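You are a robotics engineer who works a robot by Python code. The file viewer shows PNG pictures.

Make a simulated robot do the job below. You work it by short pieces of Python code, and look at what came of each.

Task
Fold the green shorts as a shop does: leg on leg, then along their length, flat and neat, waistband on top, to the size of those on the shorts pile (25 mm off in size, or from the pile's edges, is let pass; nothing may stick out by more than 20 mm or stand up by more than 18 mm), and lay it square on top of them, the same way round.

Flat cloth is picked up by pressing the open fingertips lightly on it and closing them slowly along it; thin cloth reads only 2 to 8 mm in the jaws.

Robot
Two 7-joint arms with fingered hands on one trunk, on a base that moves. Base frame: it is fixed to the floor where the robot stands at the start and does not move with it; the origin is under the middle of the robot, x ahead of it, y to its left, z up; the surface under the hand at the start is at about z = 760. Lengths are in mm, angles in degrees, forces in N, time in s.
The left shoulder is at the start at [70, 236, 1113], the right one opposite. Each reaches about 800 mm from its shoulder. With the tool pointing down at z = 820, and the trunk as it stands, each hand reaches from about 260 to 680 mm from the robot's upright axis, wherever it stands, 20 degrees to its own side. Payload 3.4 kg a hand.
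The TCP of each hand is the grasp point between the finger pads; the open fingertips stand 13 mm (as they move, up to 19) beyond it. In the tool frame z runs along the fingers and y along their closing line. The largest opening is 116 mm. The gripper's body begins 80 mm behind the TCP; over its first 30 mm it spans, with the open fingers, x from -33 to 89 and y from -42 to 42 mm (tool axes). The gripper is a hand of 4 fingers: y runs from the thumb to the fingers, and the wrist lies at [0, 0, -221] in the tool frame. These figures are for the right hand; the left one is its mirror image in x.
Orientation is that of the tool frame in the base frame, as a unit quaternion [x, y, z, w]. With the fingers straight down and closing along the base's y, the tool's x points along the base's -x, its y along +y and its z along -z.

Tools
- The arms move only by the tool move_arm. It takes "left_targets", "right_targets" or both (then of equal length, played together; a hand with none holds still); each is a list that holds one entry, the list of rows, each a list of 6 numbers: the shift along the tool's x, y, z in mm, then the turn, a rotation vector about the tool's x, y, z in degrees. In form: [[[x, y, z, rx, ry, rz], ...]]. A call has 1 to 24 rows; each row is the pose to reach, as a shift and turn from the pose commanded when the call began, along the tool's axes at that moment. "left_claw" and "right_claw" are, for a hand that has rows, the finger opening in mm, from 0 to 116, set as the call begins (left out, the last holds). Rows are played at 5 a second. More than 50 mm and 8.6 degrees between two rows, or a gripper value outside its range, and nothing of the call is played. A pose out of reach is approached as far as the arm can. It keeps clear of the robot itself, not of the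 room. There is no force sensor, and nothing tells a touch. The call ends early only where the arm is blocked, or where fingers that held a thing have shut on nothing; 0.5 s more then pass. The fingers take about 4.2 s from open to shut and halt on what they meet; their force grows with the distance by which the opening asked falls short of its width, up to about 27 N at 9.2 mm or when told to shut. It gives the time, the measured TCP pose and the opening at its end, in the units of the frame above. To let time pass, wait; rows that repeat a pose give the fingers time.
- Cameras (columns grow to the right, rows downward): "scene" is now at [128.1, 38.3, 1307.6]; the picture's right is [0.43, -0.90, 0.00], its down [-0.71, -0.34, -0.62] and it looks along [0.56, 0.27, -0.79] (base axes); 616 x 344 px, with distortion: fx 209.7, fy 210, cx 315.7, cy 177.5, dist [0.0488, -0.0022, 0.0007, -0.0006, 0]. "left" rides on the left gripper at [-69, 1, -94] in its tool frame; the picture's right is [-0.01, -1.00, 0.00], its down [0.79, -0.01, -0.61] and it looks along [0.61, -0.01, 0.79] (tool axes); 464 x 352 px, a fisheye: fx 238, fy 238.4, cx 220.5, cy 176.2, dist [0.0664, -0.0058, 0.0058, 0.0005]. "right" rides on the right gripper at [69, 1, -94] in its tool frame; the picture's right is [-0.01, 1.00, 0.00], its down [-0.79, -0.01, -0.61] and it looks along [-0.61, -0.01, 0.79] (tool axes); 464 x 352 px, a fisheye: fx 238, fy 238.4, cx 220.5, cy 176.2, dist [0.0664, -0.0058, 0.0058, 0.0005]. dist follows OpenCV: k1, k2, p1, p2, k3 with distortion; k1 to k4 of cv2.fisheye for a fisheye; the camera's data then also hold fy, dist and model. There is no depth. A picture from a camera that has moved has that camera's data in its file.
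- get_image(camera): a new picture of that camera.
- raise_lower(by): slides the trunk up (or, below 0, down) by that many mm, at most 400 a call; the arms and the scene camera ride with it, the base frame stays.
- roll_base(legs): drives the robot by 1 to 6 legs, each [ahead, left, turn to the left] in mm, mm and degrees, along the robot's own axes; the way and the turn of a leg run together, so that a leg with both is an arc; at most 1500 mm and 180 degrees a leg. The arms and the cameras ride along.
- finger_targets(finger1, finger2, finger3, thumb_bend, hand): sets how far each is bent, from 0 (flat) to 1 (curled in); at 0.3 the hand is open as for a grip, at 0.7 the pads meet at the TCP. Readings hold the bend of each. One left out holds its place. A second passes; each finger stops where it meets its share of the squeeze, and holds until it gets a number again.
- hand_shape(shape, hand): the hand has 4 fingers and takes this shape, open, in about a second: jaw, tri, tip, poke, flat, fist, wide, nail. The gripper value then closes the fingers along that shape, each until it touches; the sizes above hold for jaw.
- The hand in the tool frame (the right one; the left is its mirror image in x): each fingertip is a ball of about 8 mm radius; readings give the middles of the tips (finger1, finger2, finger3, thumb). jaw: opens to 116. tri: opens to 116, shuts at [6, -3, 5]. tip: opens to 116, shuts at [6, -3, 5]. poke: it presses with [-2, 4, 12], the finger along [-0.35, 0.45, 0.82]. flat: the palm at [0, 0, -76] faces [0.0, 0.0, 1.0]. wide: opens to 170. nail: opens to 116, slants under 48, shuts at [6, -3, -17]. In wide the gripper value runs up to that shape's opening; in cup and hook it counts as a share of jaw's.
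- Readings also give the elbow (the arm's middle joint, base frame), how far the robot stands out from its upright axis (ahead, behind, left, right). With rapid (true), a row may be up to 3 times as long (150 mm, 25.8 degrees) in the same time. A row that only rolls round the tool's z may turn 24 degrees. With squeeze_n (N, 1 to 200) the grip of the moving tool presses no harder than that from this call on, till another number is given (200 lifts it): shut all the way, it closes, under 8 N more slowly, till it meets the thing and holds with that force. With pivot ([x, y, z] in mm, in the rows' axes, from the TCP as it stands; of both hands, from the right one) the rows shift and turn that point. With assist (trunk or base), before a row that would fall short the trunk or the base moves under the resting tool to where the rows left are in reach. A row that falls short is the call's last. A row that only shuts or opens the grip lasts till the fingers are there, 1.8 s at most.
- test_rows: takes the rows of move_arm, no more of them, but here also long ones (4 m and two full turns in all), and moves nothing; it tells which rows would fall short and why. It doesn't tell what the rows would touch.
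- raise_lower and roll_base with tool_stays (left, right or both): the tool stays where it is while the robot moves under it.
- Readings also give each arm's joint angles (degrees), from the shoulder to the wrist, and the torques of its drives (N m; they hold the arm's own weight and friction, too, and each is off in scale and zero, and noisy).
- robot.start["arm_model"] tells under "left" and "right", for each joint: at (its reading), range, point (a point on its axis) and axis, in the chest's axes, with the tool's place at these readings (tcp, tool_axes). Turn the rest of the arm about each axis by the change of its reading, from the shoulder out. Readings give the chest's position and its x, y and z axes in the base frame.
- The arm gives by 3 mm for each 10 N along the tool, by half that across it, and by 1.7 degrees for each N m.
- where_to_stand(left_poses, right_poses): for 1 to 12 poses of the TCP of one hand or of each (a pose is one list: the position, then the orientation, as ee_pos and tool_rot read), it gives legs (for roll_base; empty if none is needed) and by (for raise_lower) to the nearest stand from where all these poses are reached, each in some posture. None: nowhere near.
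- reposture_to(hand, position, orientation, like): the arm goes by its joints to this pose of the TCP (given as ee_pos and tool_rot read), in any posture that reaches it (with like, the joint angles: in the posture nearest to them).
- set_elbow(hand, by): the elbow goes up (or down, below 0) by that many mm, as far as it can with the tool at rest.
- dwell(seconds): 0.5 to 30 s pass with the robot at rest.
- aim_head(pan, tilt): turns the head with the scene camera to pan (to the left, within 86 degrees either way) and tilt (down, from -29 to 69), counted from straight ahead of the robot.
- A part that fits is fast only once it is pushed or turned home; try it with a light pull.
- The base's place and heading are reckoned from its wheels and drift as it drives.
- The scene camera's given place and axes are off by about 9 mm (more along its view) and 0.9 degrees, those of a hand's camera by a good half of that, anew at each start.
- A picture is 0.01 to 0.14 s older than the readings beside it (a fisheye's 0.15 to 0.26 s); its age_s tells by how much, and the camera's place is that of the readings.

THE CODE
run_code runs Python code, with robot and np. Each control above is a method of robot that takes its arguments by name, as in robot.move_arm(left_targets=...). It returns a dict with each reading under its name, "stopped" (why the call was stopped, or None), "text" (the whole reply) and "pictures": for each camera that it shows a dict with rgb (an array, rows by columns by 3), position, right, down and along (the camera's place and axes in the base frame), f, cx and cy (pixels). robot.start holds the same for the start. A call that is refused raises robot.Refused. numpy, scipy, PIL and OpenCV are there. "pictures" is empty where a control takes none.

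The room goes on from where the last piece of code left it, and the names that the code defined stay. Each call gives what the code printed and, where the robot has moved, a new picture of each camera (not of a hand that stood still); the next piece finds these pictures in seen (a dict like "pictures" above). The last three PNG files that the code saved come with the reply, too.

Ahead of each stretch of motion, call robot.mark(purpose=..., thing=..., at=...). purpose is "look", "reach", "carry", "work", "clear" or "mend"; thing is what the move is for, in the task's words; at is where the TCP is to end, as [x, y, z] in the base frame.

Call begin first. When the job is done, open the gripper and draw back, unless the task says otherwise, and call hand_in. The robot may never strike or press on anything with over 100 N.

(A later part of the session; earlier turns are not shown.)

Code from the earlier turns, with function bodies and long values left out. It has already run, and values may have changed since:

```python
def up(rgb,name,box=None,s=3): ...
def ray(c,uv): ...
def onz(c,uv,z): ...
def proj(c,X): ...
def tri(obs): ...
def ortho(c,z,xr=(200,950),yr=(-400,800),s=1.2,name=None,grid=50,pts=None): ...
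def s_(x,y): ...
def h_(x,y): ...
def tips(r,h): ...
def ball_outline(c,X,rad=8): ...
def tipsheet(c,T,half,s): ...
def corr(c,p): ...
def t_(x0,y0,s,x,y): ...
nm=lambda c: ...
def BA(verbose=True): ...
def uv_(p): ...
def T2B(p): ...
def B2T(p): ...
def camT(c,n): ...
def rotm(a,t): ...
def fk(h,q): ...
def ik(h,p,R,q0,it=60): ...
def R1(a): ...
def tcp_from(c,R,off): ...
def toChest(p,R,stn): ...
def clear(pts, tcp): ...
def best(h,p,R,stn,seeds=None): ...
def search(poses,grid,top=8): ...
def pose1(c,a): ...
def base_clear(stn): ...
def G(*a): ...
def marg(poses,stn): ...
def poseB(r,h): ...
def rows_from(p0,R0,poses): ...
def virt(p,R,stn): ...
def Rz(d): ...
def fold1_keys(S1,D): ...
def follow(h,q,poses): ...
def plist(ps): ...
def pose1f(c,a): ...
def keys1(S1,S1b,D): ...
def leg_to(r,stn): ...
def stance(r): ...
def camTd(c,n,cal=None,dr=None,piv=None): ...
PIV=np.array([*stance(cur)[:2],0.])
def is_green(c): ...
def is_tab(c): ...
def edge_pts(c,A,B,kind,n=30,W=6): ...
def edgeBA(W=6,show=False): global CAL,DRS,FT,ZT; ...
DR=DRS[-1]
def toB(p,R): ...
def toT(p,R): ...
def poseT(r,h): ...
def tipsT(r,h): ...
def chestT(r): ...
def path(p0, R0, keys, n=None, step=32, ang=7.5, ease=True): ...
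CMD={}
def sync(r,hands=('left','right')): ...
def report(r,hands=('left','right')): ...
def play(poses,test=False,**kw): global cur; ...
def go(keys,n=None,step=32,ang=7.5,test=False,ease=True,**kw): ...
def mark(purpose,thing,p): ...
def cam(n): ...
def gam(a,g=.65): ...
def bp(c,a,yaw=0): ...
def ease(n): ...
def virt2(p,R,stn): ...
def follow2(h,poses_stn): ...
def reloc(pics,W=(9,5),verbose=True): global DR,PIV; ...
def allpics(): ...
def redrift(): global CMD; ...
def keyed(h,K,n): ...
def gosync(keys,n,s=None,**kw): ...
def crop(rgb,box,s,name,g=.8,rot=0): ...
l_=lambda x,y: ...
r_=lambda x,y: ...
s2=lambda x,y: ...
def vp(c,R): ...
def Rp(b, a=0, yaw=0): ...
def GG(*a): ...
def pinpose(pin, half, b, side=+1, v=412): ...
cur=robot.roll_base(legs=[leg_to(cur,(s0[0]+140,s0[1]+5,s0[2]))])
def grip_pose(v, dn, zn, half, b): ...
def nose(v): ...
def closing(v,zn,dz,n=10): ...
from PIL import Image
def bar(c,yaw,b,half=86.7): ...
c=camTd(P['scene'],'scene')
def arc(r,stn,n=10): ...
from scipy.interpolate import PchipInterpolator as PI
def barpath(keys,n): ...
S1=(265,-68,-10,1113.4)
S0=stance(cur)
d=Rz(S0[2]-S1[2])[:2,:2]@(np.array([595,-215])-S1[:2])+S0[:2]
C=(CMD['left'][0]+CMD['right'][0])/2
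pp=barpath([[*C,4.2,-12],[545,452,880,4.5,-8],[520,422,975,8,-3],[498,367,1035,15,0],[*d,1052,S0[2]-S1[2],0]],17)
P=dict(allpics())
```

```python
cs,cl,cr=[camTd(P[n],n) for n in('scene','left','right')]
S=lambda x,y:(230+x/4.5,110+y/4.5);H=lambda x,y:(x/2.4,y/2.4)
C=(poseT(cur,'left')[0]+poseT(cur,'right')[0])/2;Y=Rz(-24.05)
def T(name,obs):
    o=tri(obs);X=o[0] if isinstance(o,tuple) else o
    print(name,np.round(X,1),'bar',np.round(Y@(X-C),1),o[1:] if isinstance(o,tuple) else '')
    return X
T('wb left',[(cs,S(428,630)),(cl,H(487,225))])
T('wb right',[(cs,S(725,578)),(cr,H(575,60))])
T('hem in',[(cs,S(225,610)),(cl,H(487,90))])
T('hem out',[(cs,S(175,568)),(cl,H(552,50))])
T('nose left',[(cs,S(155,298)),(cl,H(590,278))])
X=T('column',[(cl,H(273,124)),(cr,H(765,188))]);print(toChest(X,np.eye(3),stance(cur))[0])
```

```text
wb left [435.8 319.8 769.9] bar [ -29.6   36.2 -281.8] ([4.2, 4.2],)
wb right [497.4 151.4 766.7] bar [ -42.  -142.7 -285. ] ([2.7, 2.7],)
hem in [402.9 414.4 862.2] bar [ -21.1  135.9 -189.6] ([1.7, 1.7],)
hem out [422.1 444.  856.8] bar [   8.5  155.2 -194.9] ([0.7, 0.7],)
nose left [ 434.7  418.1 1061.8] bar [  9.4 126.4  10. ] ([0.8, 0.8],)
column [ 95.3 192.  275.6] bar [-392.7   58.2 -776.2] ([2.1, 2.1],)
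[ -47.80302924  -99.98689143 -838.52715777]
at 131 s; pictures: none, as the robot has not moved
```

```python
stn=stance(cur)
for c,uv,y in[(cr,H(990,435),-100),(cr,H(990,435),-60),(cr,H(865,555),60),(cl,H(65,430),-60),(cl,H(65,430),60)]:
    o,_=toChest(c['position'],np.eye(3),stn);d=Rz(-stn[2])@ray(c,uv)[0];t=(y-o[1])/d[1];print(np.round(o+t*d+[0,0,stn[3]]))
S1=(295,-68,-10,1113.4)
print(base_clear(S1),[(tuple(a),b) for a,b in arc(cur,S1[:3],6)])
for bend in(-4,2):
  path_=[([625,-215,1052],0),([720,-215,985],bend*.3),([810,-215,895],bend*.7),([895,-215,808],bend)]
  for h in('left','right'):
    print(h,bend)
    follow2(h,[(bar(c,0,b)[h],S1) for c,b in path_])
```

```text
[  26. -100.  911.]
[-68. -60. 845.]
[ 20.  60. 879.]
[ 175.  -60. 1017.]
[ 309.   60. 1134.]
56.71997029888112 [((np.float64(117.0), np.float64(301.0), np.float64(14.0)), 101), ((np.float64(157.0), np.float64(245.0), np.float64(10.0)), 141), ((np.float64(194.0), np.float64(186.0), np.float64(6.0)), 187), ((np.float64(226.0), np.float64(126.0), np.float64(2.0)), 249), ((np.float64(253.0), np.float64(63.0), np.float64(-2.0)), 203), ((np.float64(276.0), np.float64(-2.0), np.float64(-6.0)), 130), ((np.float64(295.0), np.float64(-68.0), np.float64(-10.0)), 57)]
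left -4
   [122  20 -91 107 -58  90  97] 0.0 179 1256
   [ 114   19 -101   94  -67   86   82] 0.0 223 1217
   [  99   13 -104   71  -75   83   66] 0.0 234 1152
   [ 82 -15 -99   6 -81  84  32] 5.0 185 1072
left hand would fall short: row 4 (row 4: the arm is stretched; short by 6.0 mm and 0.0 degrees; the last pose is in reach with the trunk moved by -50.0 mm; with assist the robot looks for a place from which the rows are in reach)
right -4
   [112  52 -84 119 -66 104  60] 0.0 219 1188
   [109  41 -98 100 -74  94  48] 0.0 265 1183
   [  98   26 -102   72  -79   86   35] 0.0 262 1142
   [ 84   3 -99  27 -83  83  14] 18.8 218 1079
right hand would fall short: row 4 (row 4: the arm is stretched; short by 16.0 mm and 0.0 degrees; no clear posture reaches the last pose from here; it does with the base 100.0 mm ahead and 0.0 to the left; it does with the tool turned by [9.0, -12.0, 0.0] degrees about the base axes; with assist the robot looks for a place from which the rows are in reach)
left 2
   [122  20 -91 107 -58  90  97] 0.0 179 1256
   [ 114   19 -101   95  -68   85   83] 0.0 221 1219
   [ 100   14 -105   76  -78   81   70] 0.0 237 1157
   [  85   -1 -101   36  -86   78   48] 0.0 210 1083
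every row is in reach
right 2
   [112  52 -84 119 -66 104  60] 0.0 219 1188
   [109  42 -97 102 -75  93  49] 0.0 264 1182
   [  98   29 -101   78  -83   83   38] 0.0 269 1142
   [ 83   4 -98  28 -86  78  15] 0.0 219 1078
every row is in reach
at 132 s; pictures: scene
```

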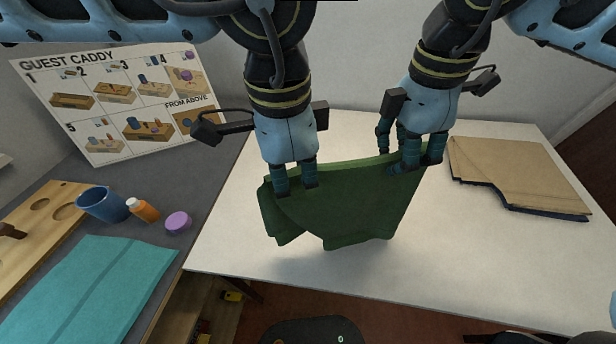

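```python
mark('carry','green shorts',[625,-215,1052])
relC={h:toChest(*CMD[h],stance(cur)) for h in CMD}
cur=robot.roll_base(legs=[leg_to(cur,S1[:3])])
print(cur['stopped'],cur['text'][:300])
stn=stance(cur)
for h in CMD:
    p,R=relC[h];Q=Rz(stn[2]);CMD[h]=(Q@p+[stn[0],stn[1],stn[3]],Q@R)
report(cur)
```

```text
None time_s: 134.7
left_ee_pos: [633.2, -2.0, 1051.3]
left_tool_rot: [0.774, -0.633, 0.002, 0.0]
left_width: 11.8
left_shape: jaw
left_bend: [0.71, 0.73, 0.65, 0.66]
left_fingertips: [[-18.8, 7.1, 2.4], [19.7, 0.8, 3.2], [18.5, -16.7, 2.9], [-17.9, -11.7, 3.4]]
left_joint angles: [121.9, 19.3, -89.8, 108
t 134.7 stopped None stance [ 299.   -67.8  -10.4 1114.1]
left tcp [ 619.3 -128.1 1051.3] err [-9.2  2.8 -0.7] rot err [-0.2 -0.1  0.1] w 11.8 q [122, 19, -90, 108, -58, 90, 100]
   tips [[612.3, -109.3, 1048.8], [618.4, -147.8, 1048.2], [635.9, -146.7, 1048.5], [631.1, -110.3, 1047.9]] local [[-18.8, 7.1, 2.4], [19.7, 0.8, 3.2], [18.5, -16.7, 2.9], [-17.9, -11.7, 3.4]] bend [0.71, 0.73, 0.65, 0.66]
right tcp [ 616.9 -299.6 1051.8] err [-10.1   4.6  -0.2] rot err [0.1 0.1 0.1] w 12.5 q [110, 54, -79, 121, -66, 106, 62]
   tips [[603.1, -318.1, 1048.7], [597.9, -280.6, 1048.5], [618.0, -280.5, 1048.1], [624.0, -318.5, 1050.8]] local [[18.6, 13.7, 3.1], [-18.9, 19.1, 3.4], [-19.1, -1.0, 3.7], [18.8, -7.2, 1.0]] bend [0.67, 0.63, 0.73, 0.67]
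at 135 s; pictures: scene, right, left
```

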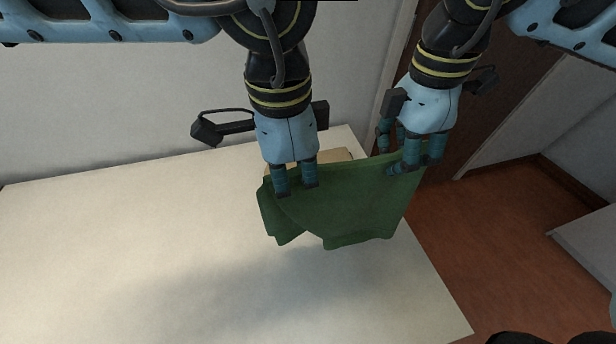

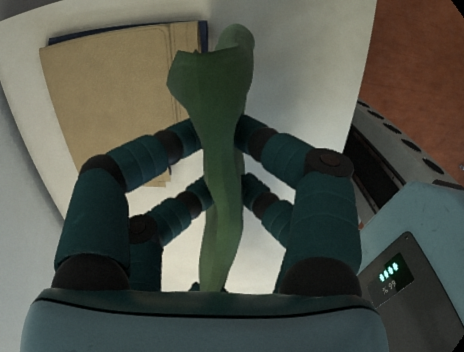

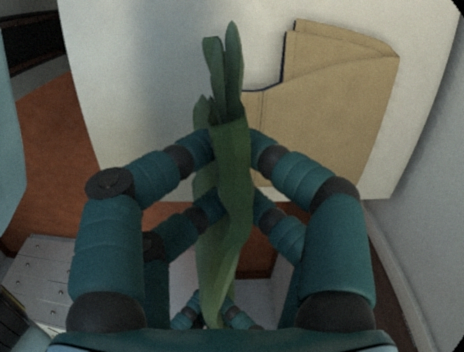

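```python
print(DR,PIV)
sync(cur)
P=redrift()
print(DR,PIV);report(cur)
cs,cl,cr=[camTd(P[n],n) for n in('scene','left','right')]
a=ortho(cl,783,(560,980),(-440,0),2.0);b=ortho(cr,783,(560,980),(-440,0),2.0)
Image.fromarray(a).save('a.png');Image.fromarray(gam(Image.fromarray(b),.7)).save('b.png')
```

```text
[ 1.29131809  3.14294076 -0.25236647] [117.3 300.6   0. ]
drift [ 0.45 -2.66  0.03] [('scene', 'tab_fl', 'tab_fr', 30), ('scene', 'tab_fr', 'tab_nr', 11), ('left', 'tab_nr', 'tab_nl', 13), ('left', 'tab_fl', 'tab_fr', 14), ('left', 'tab_fr', 'tab_nr', 5), ('right', 'tab_nr', 'tab_nl', 10), ('right', 'tab_fl', 'tab_fr', 14), ('right', 'tab_fr', 'tab_nr', 5)] med 0.28
[ 0.45226077 -2.6591188   0.03222933] [299.  -67.8   0. ]
t 134.7 stopped None stance [ 299.   -67.8  -10.4 1114.1]
left tcp [ 620.4 -131.5 1051.3] err [0. 0. 0.] rot err [-0.  0. -0.] w 11.8 q [122, 19, -90, 108, -58, 90, 100]
   tips [[613.3, -112.7, 1048.8], [619.6, -151.2, 1048.2], [637.1, -150.0, 1048.5], [632.1, -113.6, 1047.9]] local [[-18.8, 7.1, 2.4], [19.7, 0.8, 3.2], [18.5, -16.7, 2.9], [-17.9, -11.7, 3.4]] bend [0.71, 0.73, 0.65, 0.66]
right tcp [ 618.8 -303.1 1051.8] err [-0. -0.  0.] rot err [ 0. -0. -0.] w 12.5 q [110, 54, -79, 121, -66, 106, 62]
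   tips [[605.1, -321.6, 1048.7], [599.8, -284.1, 1048.5], [619.9, -284.0, 1048.1], [626.0, -321.9, 1050.8]] local [[18.6, 13.7, 3.1], [-18.9, 19.1, 3.4], [-19.1, -1.0, 3.7], [18.8, -7.2, 1.0]] bend [0.67, 0.63, 0.73, 0.67]
at 136 s; pictures: a.png, b.png
```

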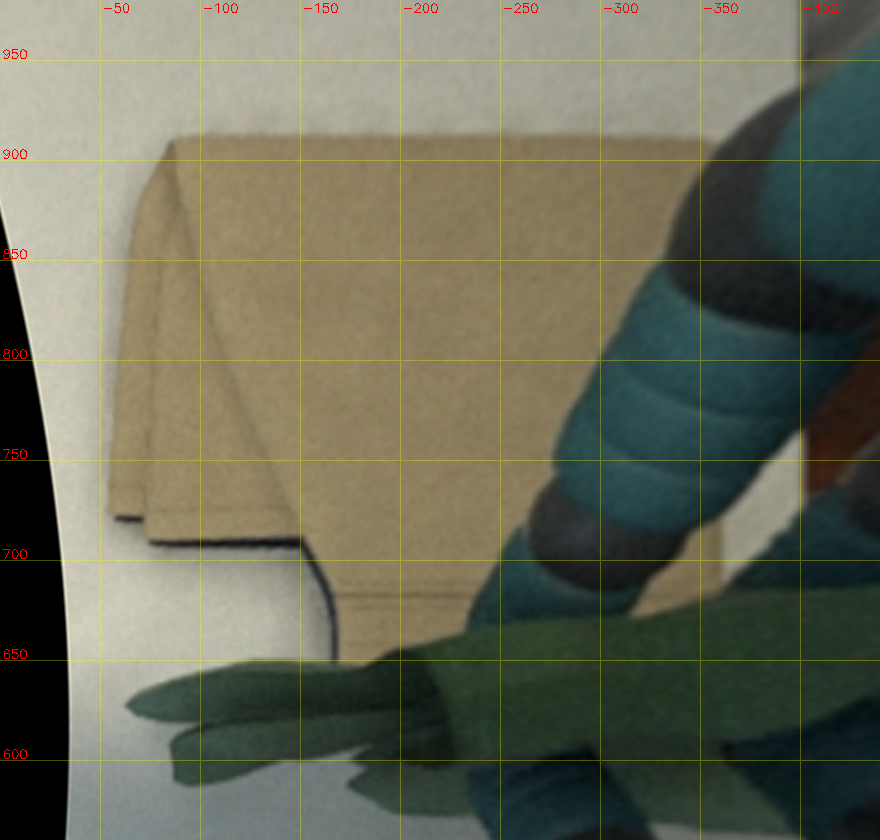

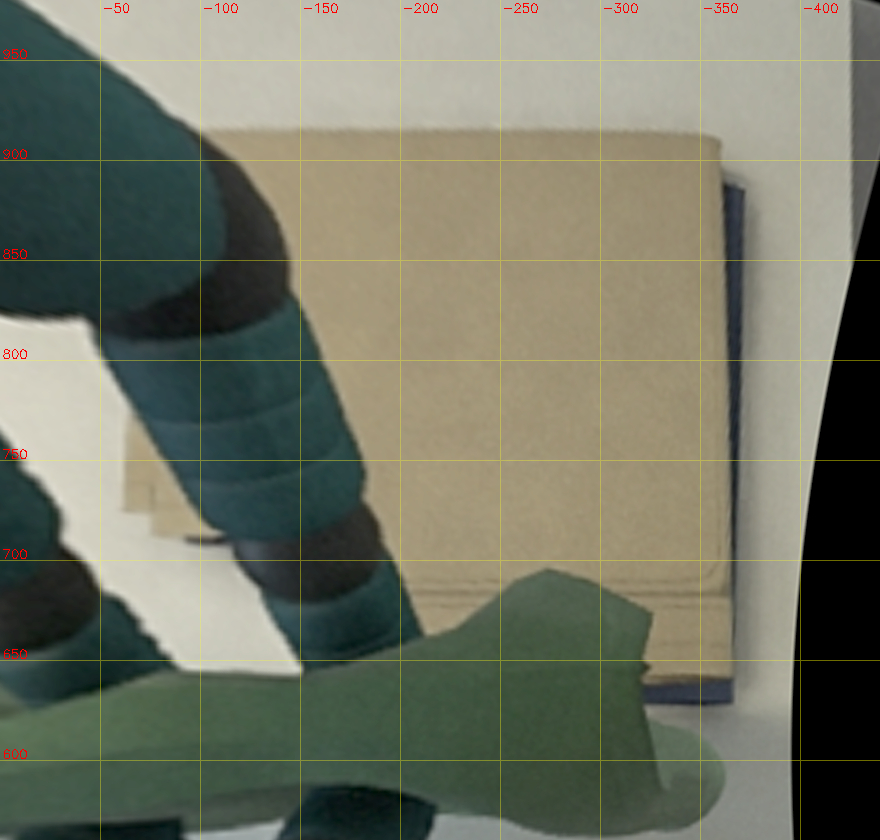

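```python
YO={'left':-5.1,'right':6.15}
def bar2(c,yaw,b,hy,half=86.):
    d=Rz(yaw)@np.array([0,1.,0]);c=np.array(c,float);R=Rp(b,0,hy)
    return {h:(c+s*half*d-R@[0,YO[h],0],R) for h,s in(('left',1),('right',-1))}
def barpath2(keys,n):
    K=np.array(keys,float);d=np.linalg.norm(np.diff(K[:,:3],axis=0),axis=1)+.1
    s=np.r_[0,np.cumsum(d)];X=PI(s,K)(np.minimum(ease(n)*s[-1],s[-1]))
    ps=[bar2(x[:3],*x[3:]) for x in X]
    return {h:[p[h] for p in ps] for h in('left','right')}
pc={h:CMD[h][0]+CMD[h][1]@[0,YO[h],0] for h in CMD};C=(pc['left']+pc['right'])/2;dd=pc['left']-pc['right']
yw=np.degrees(np.arctan2(-dd[0],dd[1]));print(C,yw,np.linalg.norm(dd),bar2(C,yw,0,-.5),CMD)
mark('carry','green shorts',[896,-215.5,805])
pp=barpath2([[*C,yw,0,-.5],[646,-215.5,1022,0,0,-5],[688,-215.5,981,0,0,-6],[762,-215.5,930,0,1,-6]],13)
play(pp)
```

```text
[ 619.09873518 -217.27945453 1051.56035195] -4.2718734108368155 172.01673306306446 {'left': (array([ 620.40500041, -131.47387263, 1051.56035195]), array([[-0.00872654, -0.99996192,  0.        ],
       [-0.99996192,  0.00872654,  0.        ],
       [ 0.        ,  0.        , -1.        ]])), 'right': (array([ 618.84242998, -303.09419929, 1051.56035195]), array([[-0.00872654, -0.99996192,  0.        ],
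       [-0.99996192,  0.00872654,  0.        ],
       [ 0.        ,  0.        , -1.        ]]))} {'left': (array([ 620.40542678, -131.50164303, 1051.3       ]), array([[-0.00172286, -0.99999532,  0.00252726],
       [-0.99999372,  0.00171502, -0.00310106],
       [ 0.00309672, -0.00253259, -0.999992  ]])), 'right': (array([ 618.84205344, -303.05908491, 1051.8       ]), array([[-0.00171992, -0.99999772, -0.00126363],
       [-0.99999732,  0.00171796,  0.00155054],
       [-0.00154836,  0.0012663 , -0.999998  ]]))}
t 138.9 stopped None stance [ 299.   -67.8  -10.4 1114.1]
left tcp [ 756.6 -128.4  929.7] err [-0.3  0.6 -0.2] rot err [0.1 0.2 0.3] w 11.8 q [106, 19, -102, 92, -76, 83, 75]
   tips [[751.4, -109.0, 927.2], [754.0, -147.8, 926.6], [771.4, -148.5, 927.0], [770.6, -110.2, 925.6]] local [[-18.8, 7.1, 2.4], [19.6, 0.7, 3.0], [18.5, -16.7, 2.9], [-19.5, -12.1, 4.3]] bend [0.71, 0.73, 0.65, 0.66]
right tcp [ 767.9 -300.9  930.1] err [-0.2  1.2 -0. ] rot err [0.  0.1 0. ] w 12.5 q [95, 38, -90, 93, -87, 92, 51]
   tips [[752.4, -318.0, 926.8], [750.9, -280.2, 926.4], [770.9, -282.1, 926.4], [773.1, -320.4, 929.2]] local [[18.6, 13.7, 3.1], [-18.9, 19.1, 3.4], [-19.1, -1.0, 3.7], [18.8, -7.2, 1.0]] bend [0.67, 0.63, 0.73, 0.67]
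at 139 s; pictures: scene, right, left
```

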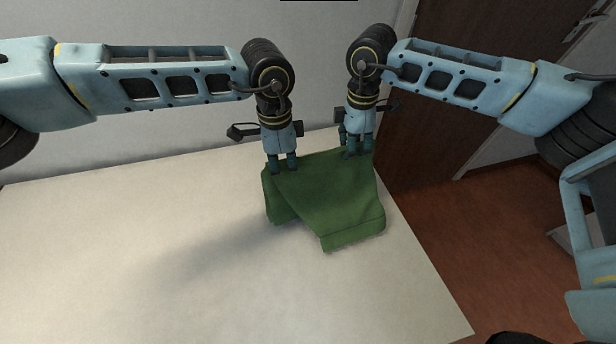

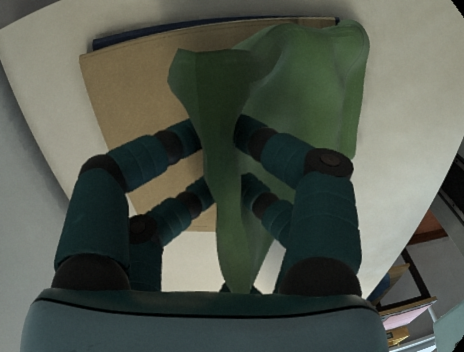

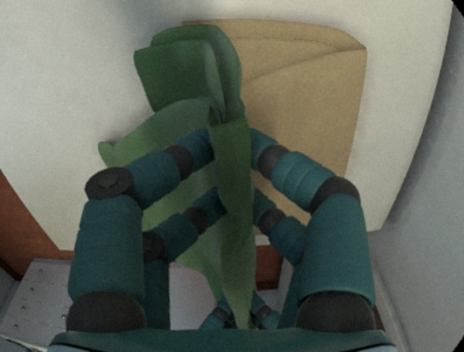

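```python
P=dict(allpics())
cs,cl,cr=[camTd(P[n],n) for n in('scene','left','right')]
a=ortho(cl,785,(560,960),(-420,-20),2.2);b=ortho(cr,790,(560,960),(-420,-20),2.2);c=ortho(cs,785,(560,960),(-420,-20),2.2)
for im,n in((a,'a'),(b,'b'),(c,'c')): Image.fromarray(gam(Image.fromarray(im),.7)).save(n+'.png')
```

```text
at 139 s; pictures: a.png, b.png, c.png
```

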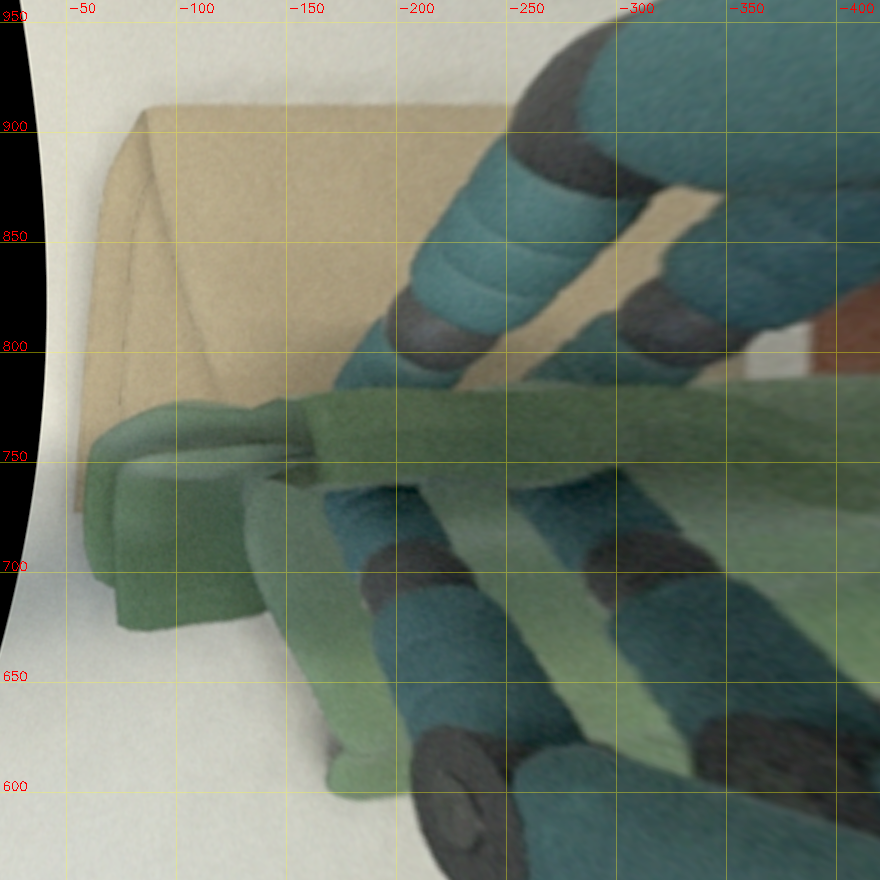

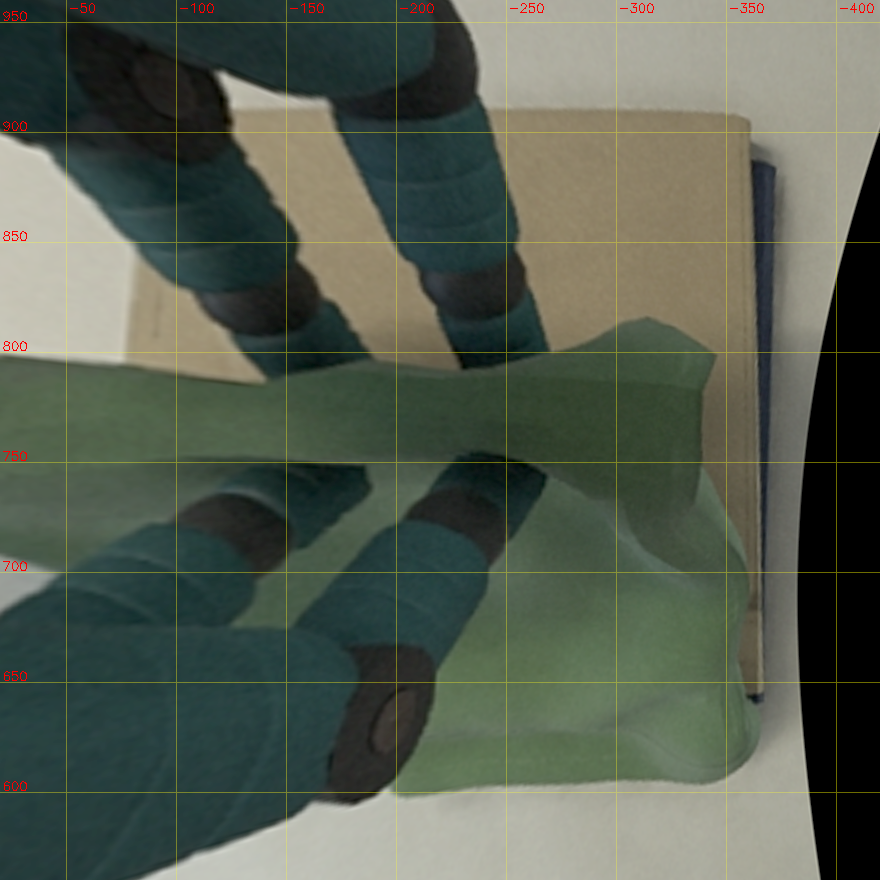

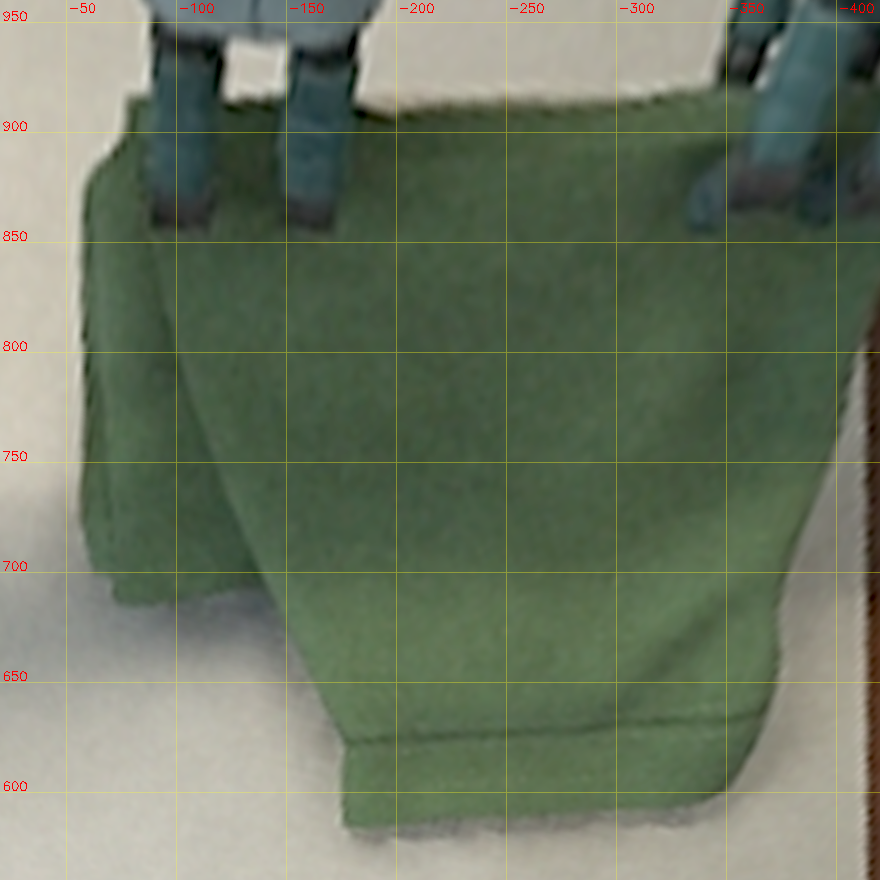

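```python
pp=barpath2([[762,-215.5,930,0,1,-6],[832,-215.5,869,-.4,2,-6],[892,-215.5,813,-.8,3.5,-6]],12)
play(pp)
P=dict(allpics())
def show3(P,z=(795,795,795),ur=(580,980),vr=(-420,-20),s=2.2):
    global cs,cl,cr
    cs,cl,cr=[camTd(P[n],n) for n in('scene','left','right')]
    for c,zz,n in((cl,z[0],'a'),(cr,z[1],'b'),(cs,z[2],'c')):
        Image.fromarray(gam(Image.fromarray(ortho(c,zz,ur,vr,s)),.7)).save(n+'.png')
show3(P,(790,790,790))
```

```text
t 141.9 stopped None stance [ 299.   -67.8  -10.4 1114.3]
left tcp [ 885.6 -128.5  814.8] err [-2.6  0.5  2.1] rot err [-0.2  0.5  0.3] w 11.8 q [89, 5, -107, 50, -82, 74, 50]
   tips [[880.5, -109.1, 812.0], [883.1, -148.0, 811.8], [900.5, -148.6, 812.9], [900.3, -111.1, 811.6]] local [[-18.8, 7.1, 2.4], [19.6, 0.7, 3.0], [18.5, -16.7, 2.9], [-18.8, -12.7, 3.8]] bend [0.71, 0.73, 0.64, 0.66]
right tcp [ 894.2 -301.1  817.4] err [-2.7  1.   4. ] rot err [0.1 0.6 0.1] w 12.2 q [83, 9, -93, 39, -92, 80, 26]
   tips [[878.8, -318.2, 813.6], [877.3, -280.4, 813.0], [898.1, -282.6, 813.3], [899.5, -320.6, 816.8]] local [[18.6, 13.7, 3.1], [-18.9, 19.1, 3.4], [-18.8, -1.8, 4.2], [18.8, -7.2, 1.0]] bend [0.67, 0.63, 0.73, 0.67]
at 142 s; pictures: scene, right, left, a.png, b.png, c.png
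```

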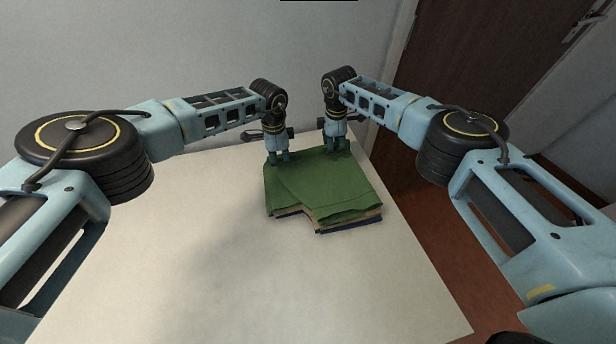

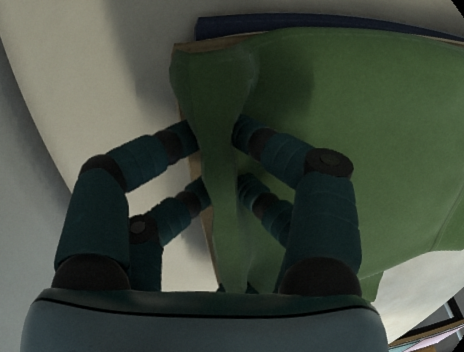

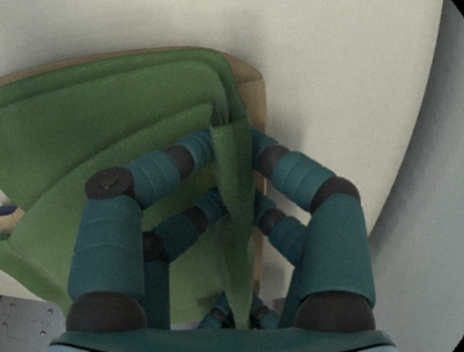

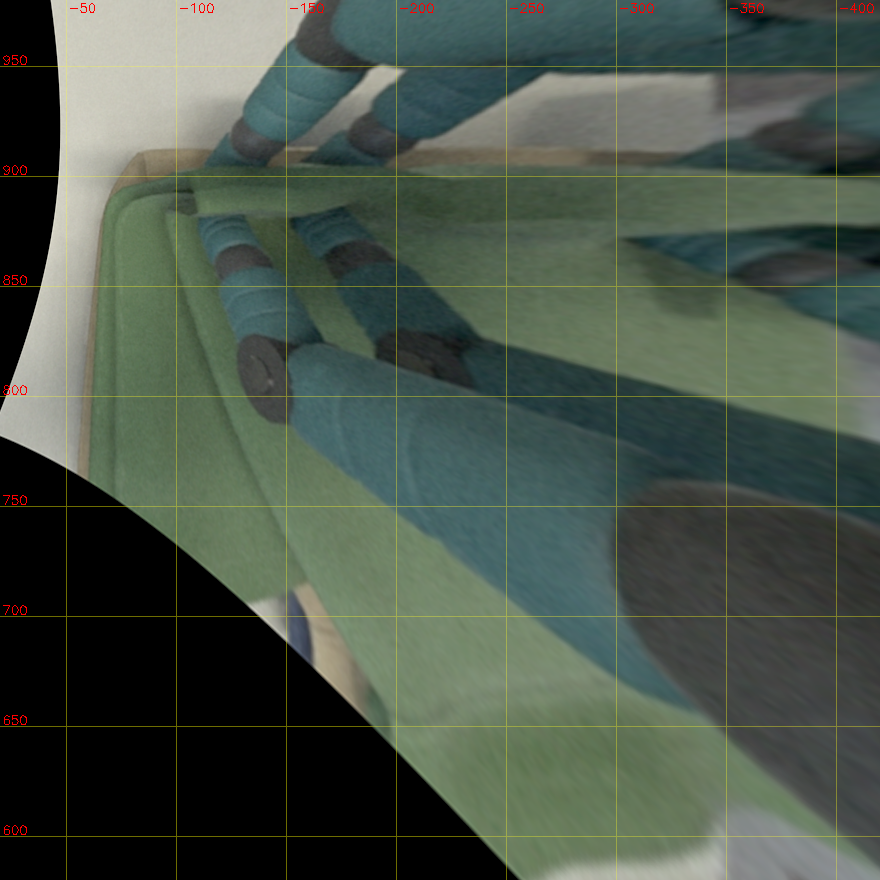

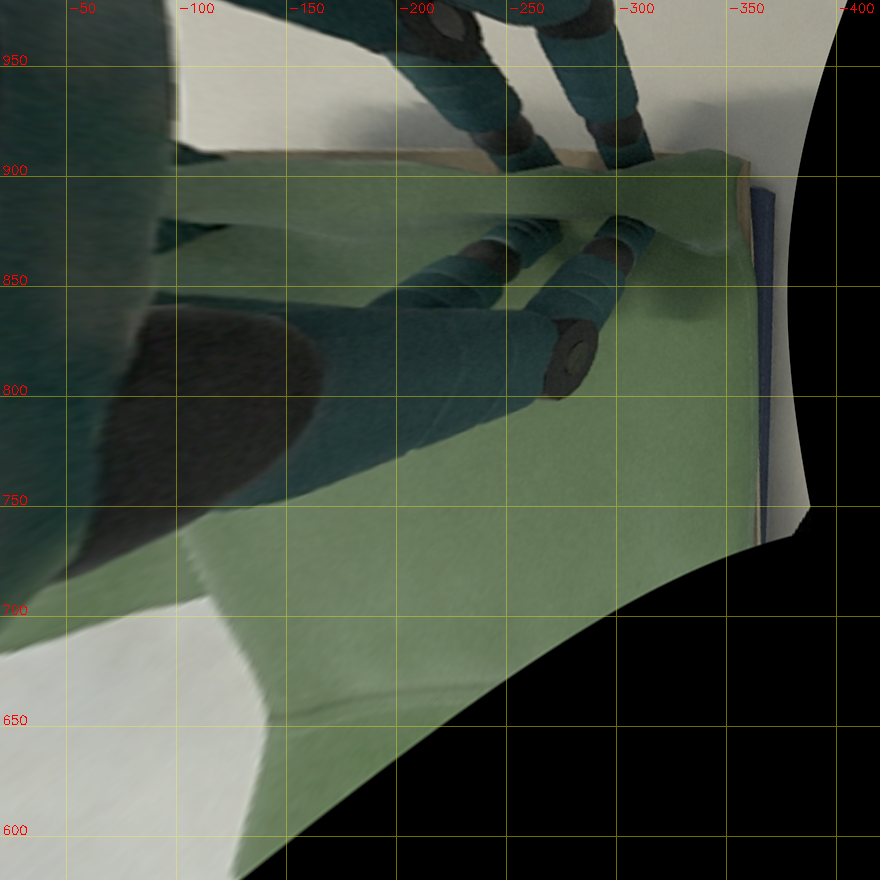

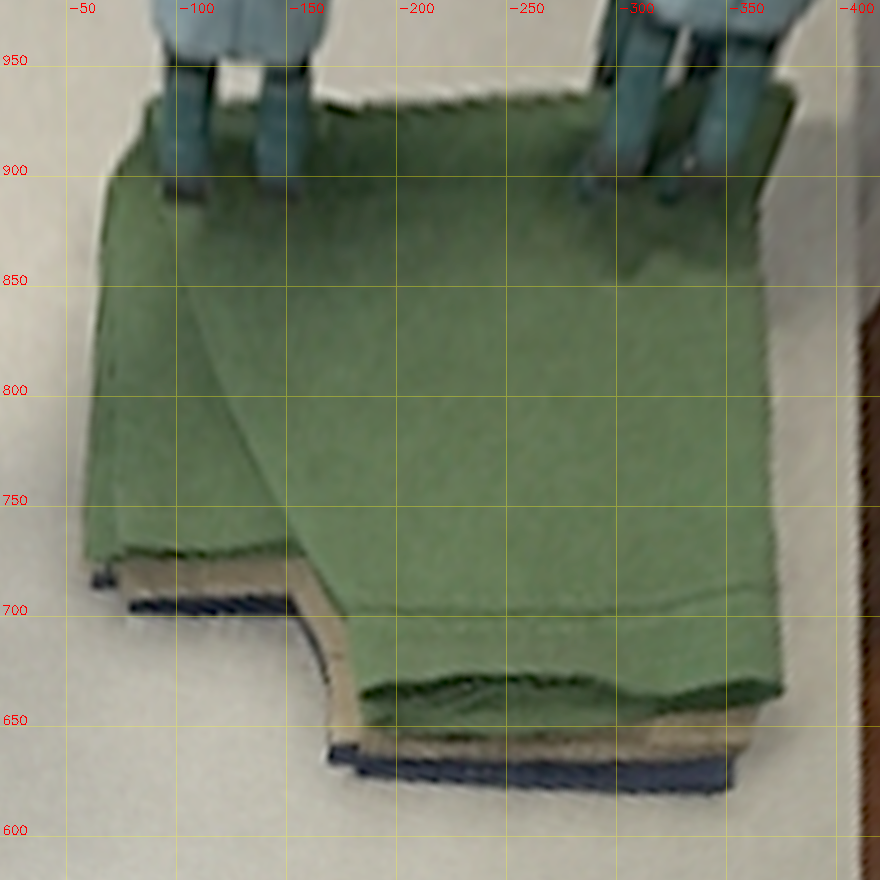

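```python
crop(P['scene']['rgb'],(255,135,395,245),8,'a.png',g=.65)
crop(P['left']['rgb'],(0,30,280,352),3.2,'b.png',g=.6)
crop(P['right']['rgb'],(150,0,464,352),3,'c.png',g=.55)
print(cs['position'],cl['position'],cr['position'])
```

```text
[ 427.34664993 -108.97562526 1306.60306373] [887.83212545 -52.05845112 908.02413465] [ 875.69175904 -371.53433157  917.74371509]
at 142 s; pictures: a.png, b.png, c.png
```

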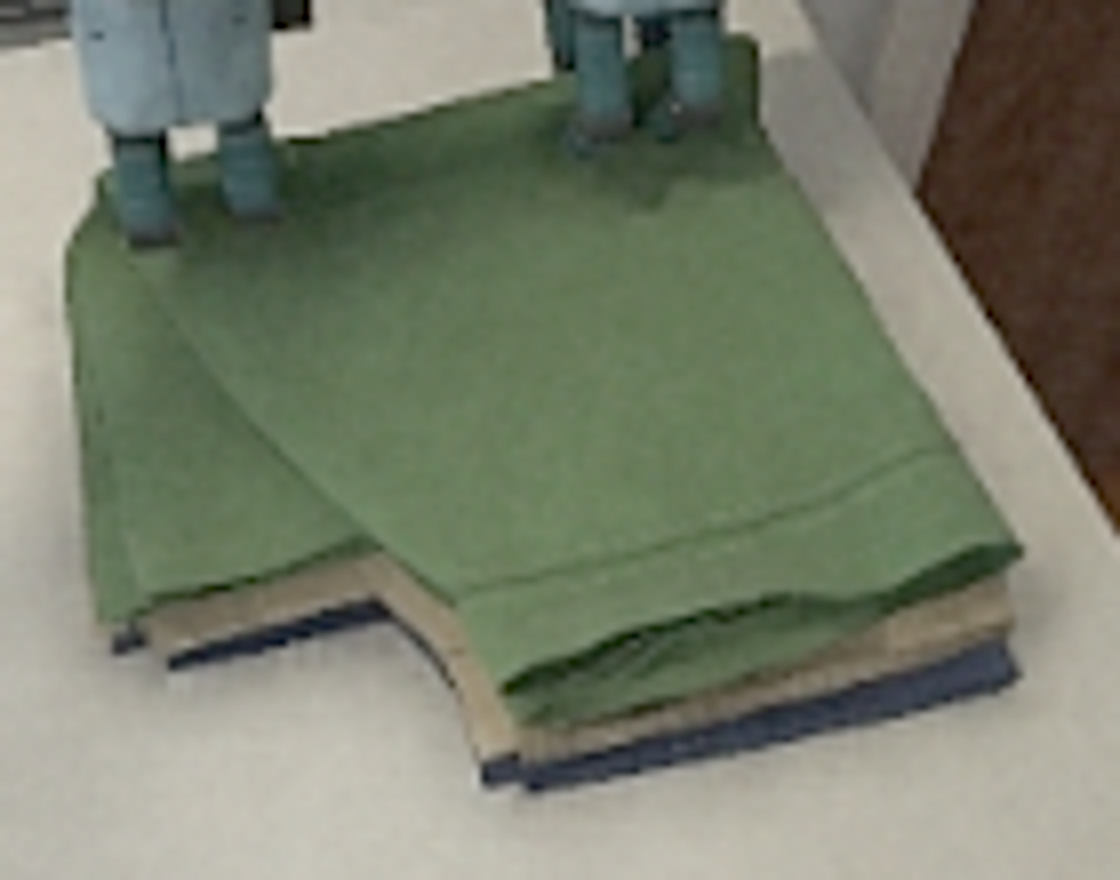

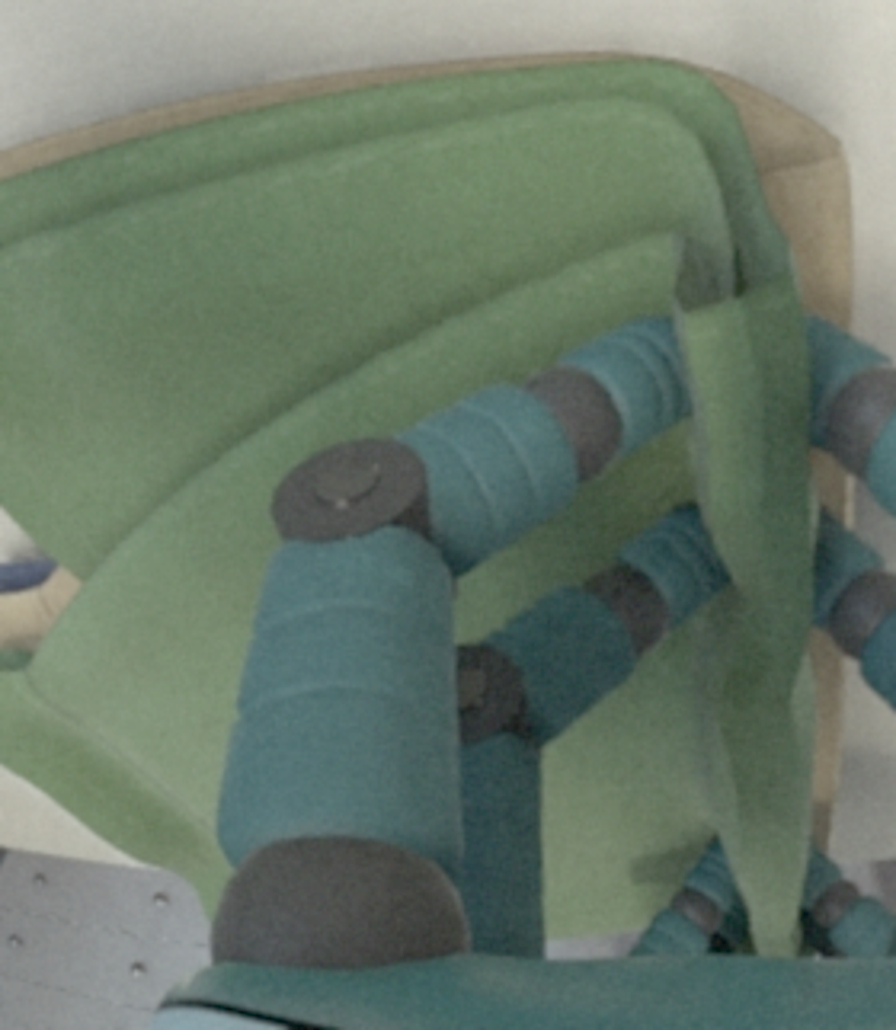

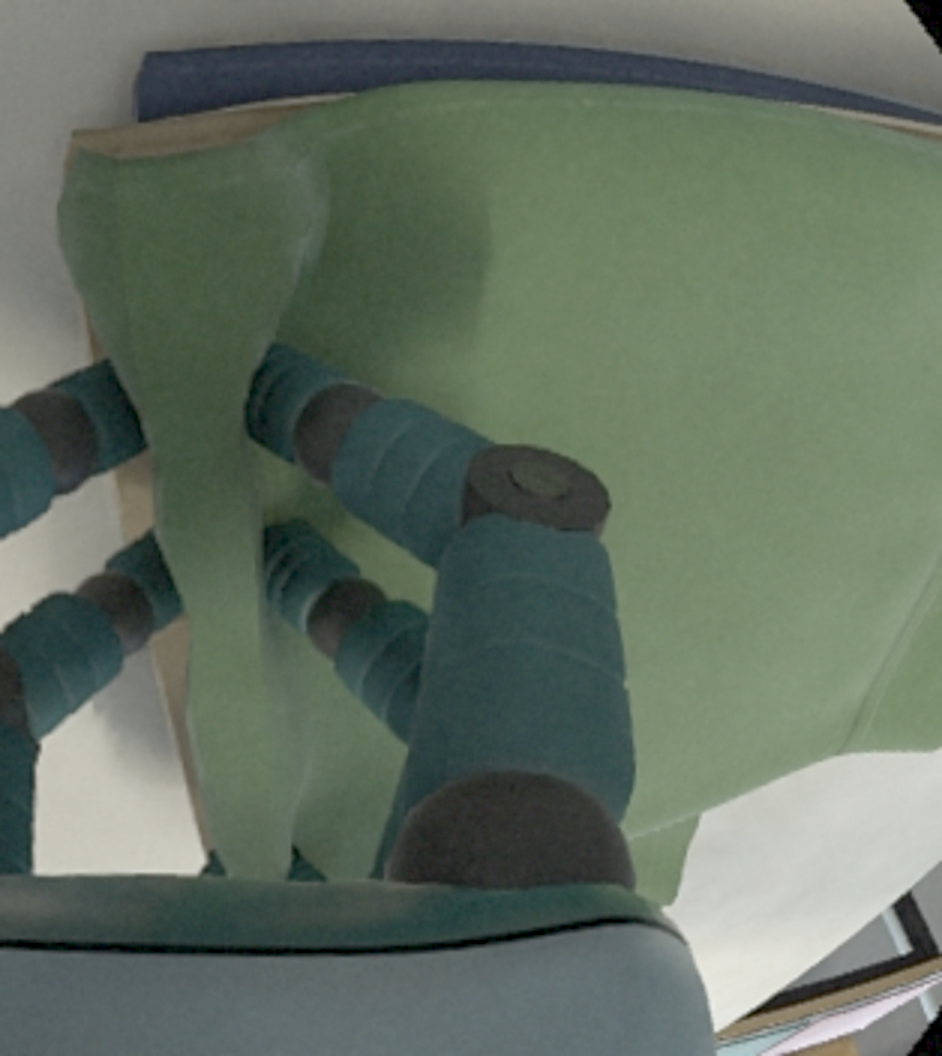

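```python
S=lambda x,y:(255+x/8,135+y/8);L=lambda x,y:(x/3.2,30+y/3.2);Rr=lambda x,y:(150+x/3,y/3)
def T(name,obs):
    X,e=tri(obs);print(name,np.round(X,1),e);return X
T('seam left',[(cs,S(462,597)),(cl,L(30,680)),(cr,Rr(845,752))])
T('seam left',[(cs,S(462,597)),(cl,L(30,680))])
T('seam left',[(cr,Rr(845,752)),(cl,L(30,680))])
for nm,xy,zs in[('wb top left',(505,692),(800,805,810)),('wb top right',(1020,550),(800,810,815)),('wb bottom left',(525,722),(785,790)),('wb bottom mid',(750,672),(785,790)),('wb bottom right',(1000,577),(785,790)),('wb lip',(780,595),(805,812)),('tan near left',(520,752),(775,783)),('tan near right',(1012,622),(775,783)),('tan near mid',(770,690),(775,783)),('blue bottom mid',(770,738),(759,)),('blue bottom r',(1018,678),(759,)),('green hem',(250,578),(785,790)),('tan hem',(260,625),(772,778))]:
    print(nm,[np.round(onz(cs,np.array(S(*xy)),z)).ravel().tolist() for z in zs])
```

```text
seam left [ 688.6 -179.4  809.8] [1.2, 2.2, 2.5]
seam left [ 690.3 -178.9  808.2] [0.3, 0.3]
seam left [ 687.8 -180.1  809.4] [2.2, 2.2]
wb top left [[657.0, -184.0, 800.0], [655.0, -183.0, 805.0], [653.0, -183.0, 810.0]]
wb top right [[660.0, -370.0, 800.0], [655.0, -365.0, 810.0], [653.0, -363.0, 815.0]]
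wb bottom left [[652.0, -190.0, 785.0], [650.0, -189.0, 790.0]]
wb bottom mid [[648.0, -268.0, 785.0], [646.0, -267.0, 790.0]]
wb bottom right [[659.0, -366.0, 785.0], [656.0, -364.0, 790.0]]
wb lip [[663.0, -282.0, 805.0], [660.0, -280.0, 812.0]]
tan near left [[646.0, -186.0, 775.0], [643.0, -185.0, 783.0]]
tan near right [[646.0, -367.0, 775.0], [642.0, -363.0, 783.0]]
tan near mid [[644.0, -275.0, 775.0], [641.0, -273.0, 783.0]]
blue bottom mid [[634.0, -274.0, 759.0]]
blue bottom r [[632.0, -367.0, 759.0]]
green hem [[730.0, -112.0, 785.0], [727.0, -112.0, 790.0]]
tan hem [[718.0, -112.0, 772.0], [715.0, -112.0, 778.0]]
at 142 s; pictures: none, as the robot has not moved
```

```python
mark('carry','green shorts',[876,-214.5,807])
pp=barpath2([[892,-215.5,813,-.8,3.5,-6],[888,-215.3,807.5,-.6,2,-6],[876,-214.5,806,-.3,0,-6]],6)
play(pp)
P=dict(allpics());show3(P,(790,790,790))
crop(P['scene']['rgb'],(255,135,395,245),8,'a.png',g=.65)
```

```text
t 143.7 stopped None stance [ 299.1  -67.7  -10.4 1114.2]
left tcp [ 874.1 -126.4  812.8] err [2.7 1.6 6.8] rot err [-0.5 -0.7  0.1] w 12.2 q [89, 6, -106, 52, -81, 76, 50]
   tips [[869.0, -107.0, 810.2], [871.2, -145.3, 810.3], [888.8, -146.5, 810.2], [888.7, -109.0, 809.0]] local [[-18.8, 7.1, 2.4], [19.1, 0.9, 2.6], [18.5, -16.7, 2.9], [-18.8, -12.7, 3.8]] bend [0.71, 0.73, 0.64, 0.66]
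right tcp [ 884.3 -297.6  813.6] err [2.6 3.6 7.6] rot err [ 0.1 -0.5  0.1] w 12.2 q [83, 9, -93, 40, -91, 81, 26]
   tips [[870.6, -314.4, 810.6], [868.6, -276.9, 811.0], [888.1, -279.0, 809.5], [889.6, -317.0, 812.6]] local [[18.1, 11.9, 2.9], [-18.9, 17.8, 2.5], [-18.8, -1.8, 4.2], [18.8, -7.2, 1.0]] bend [0.68, 0.63, 0.73, 0.67]
at 144 s; pictures: scene, right, left, b.png, c.png, a.png
```

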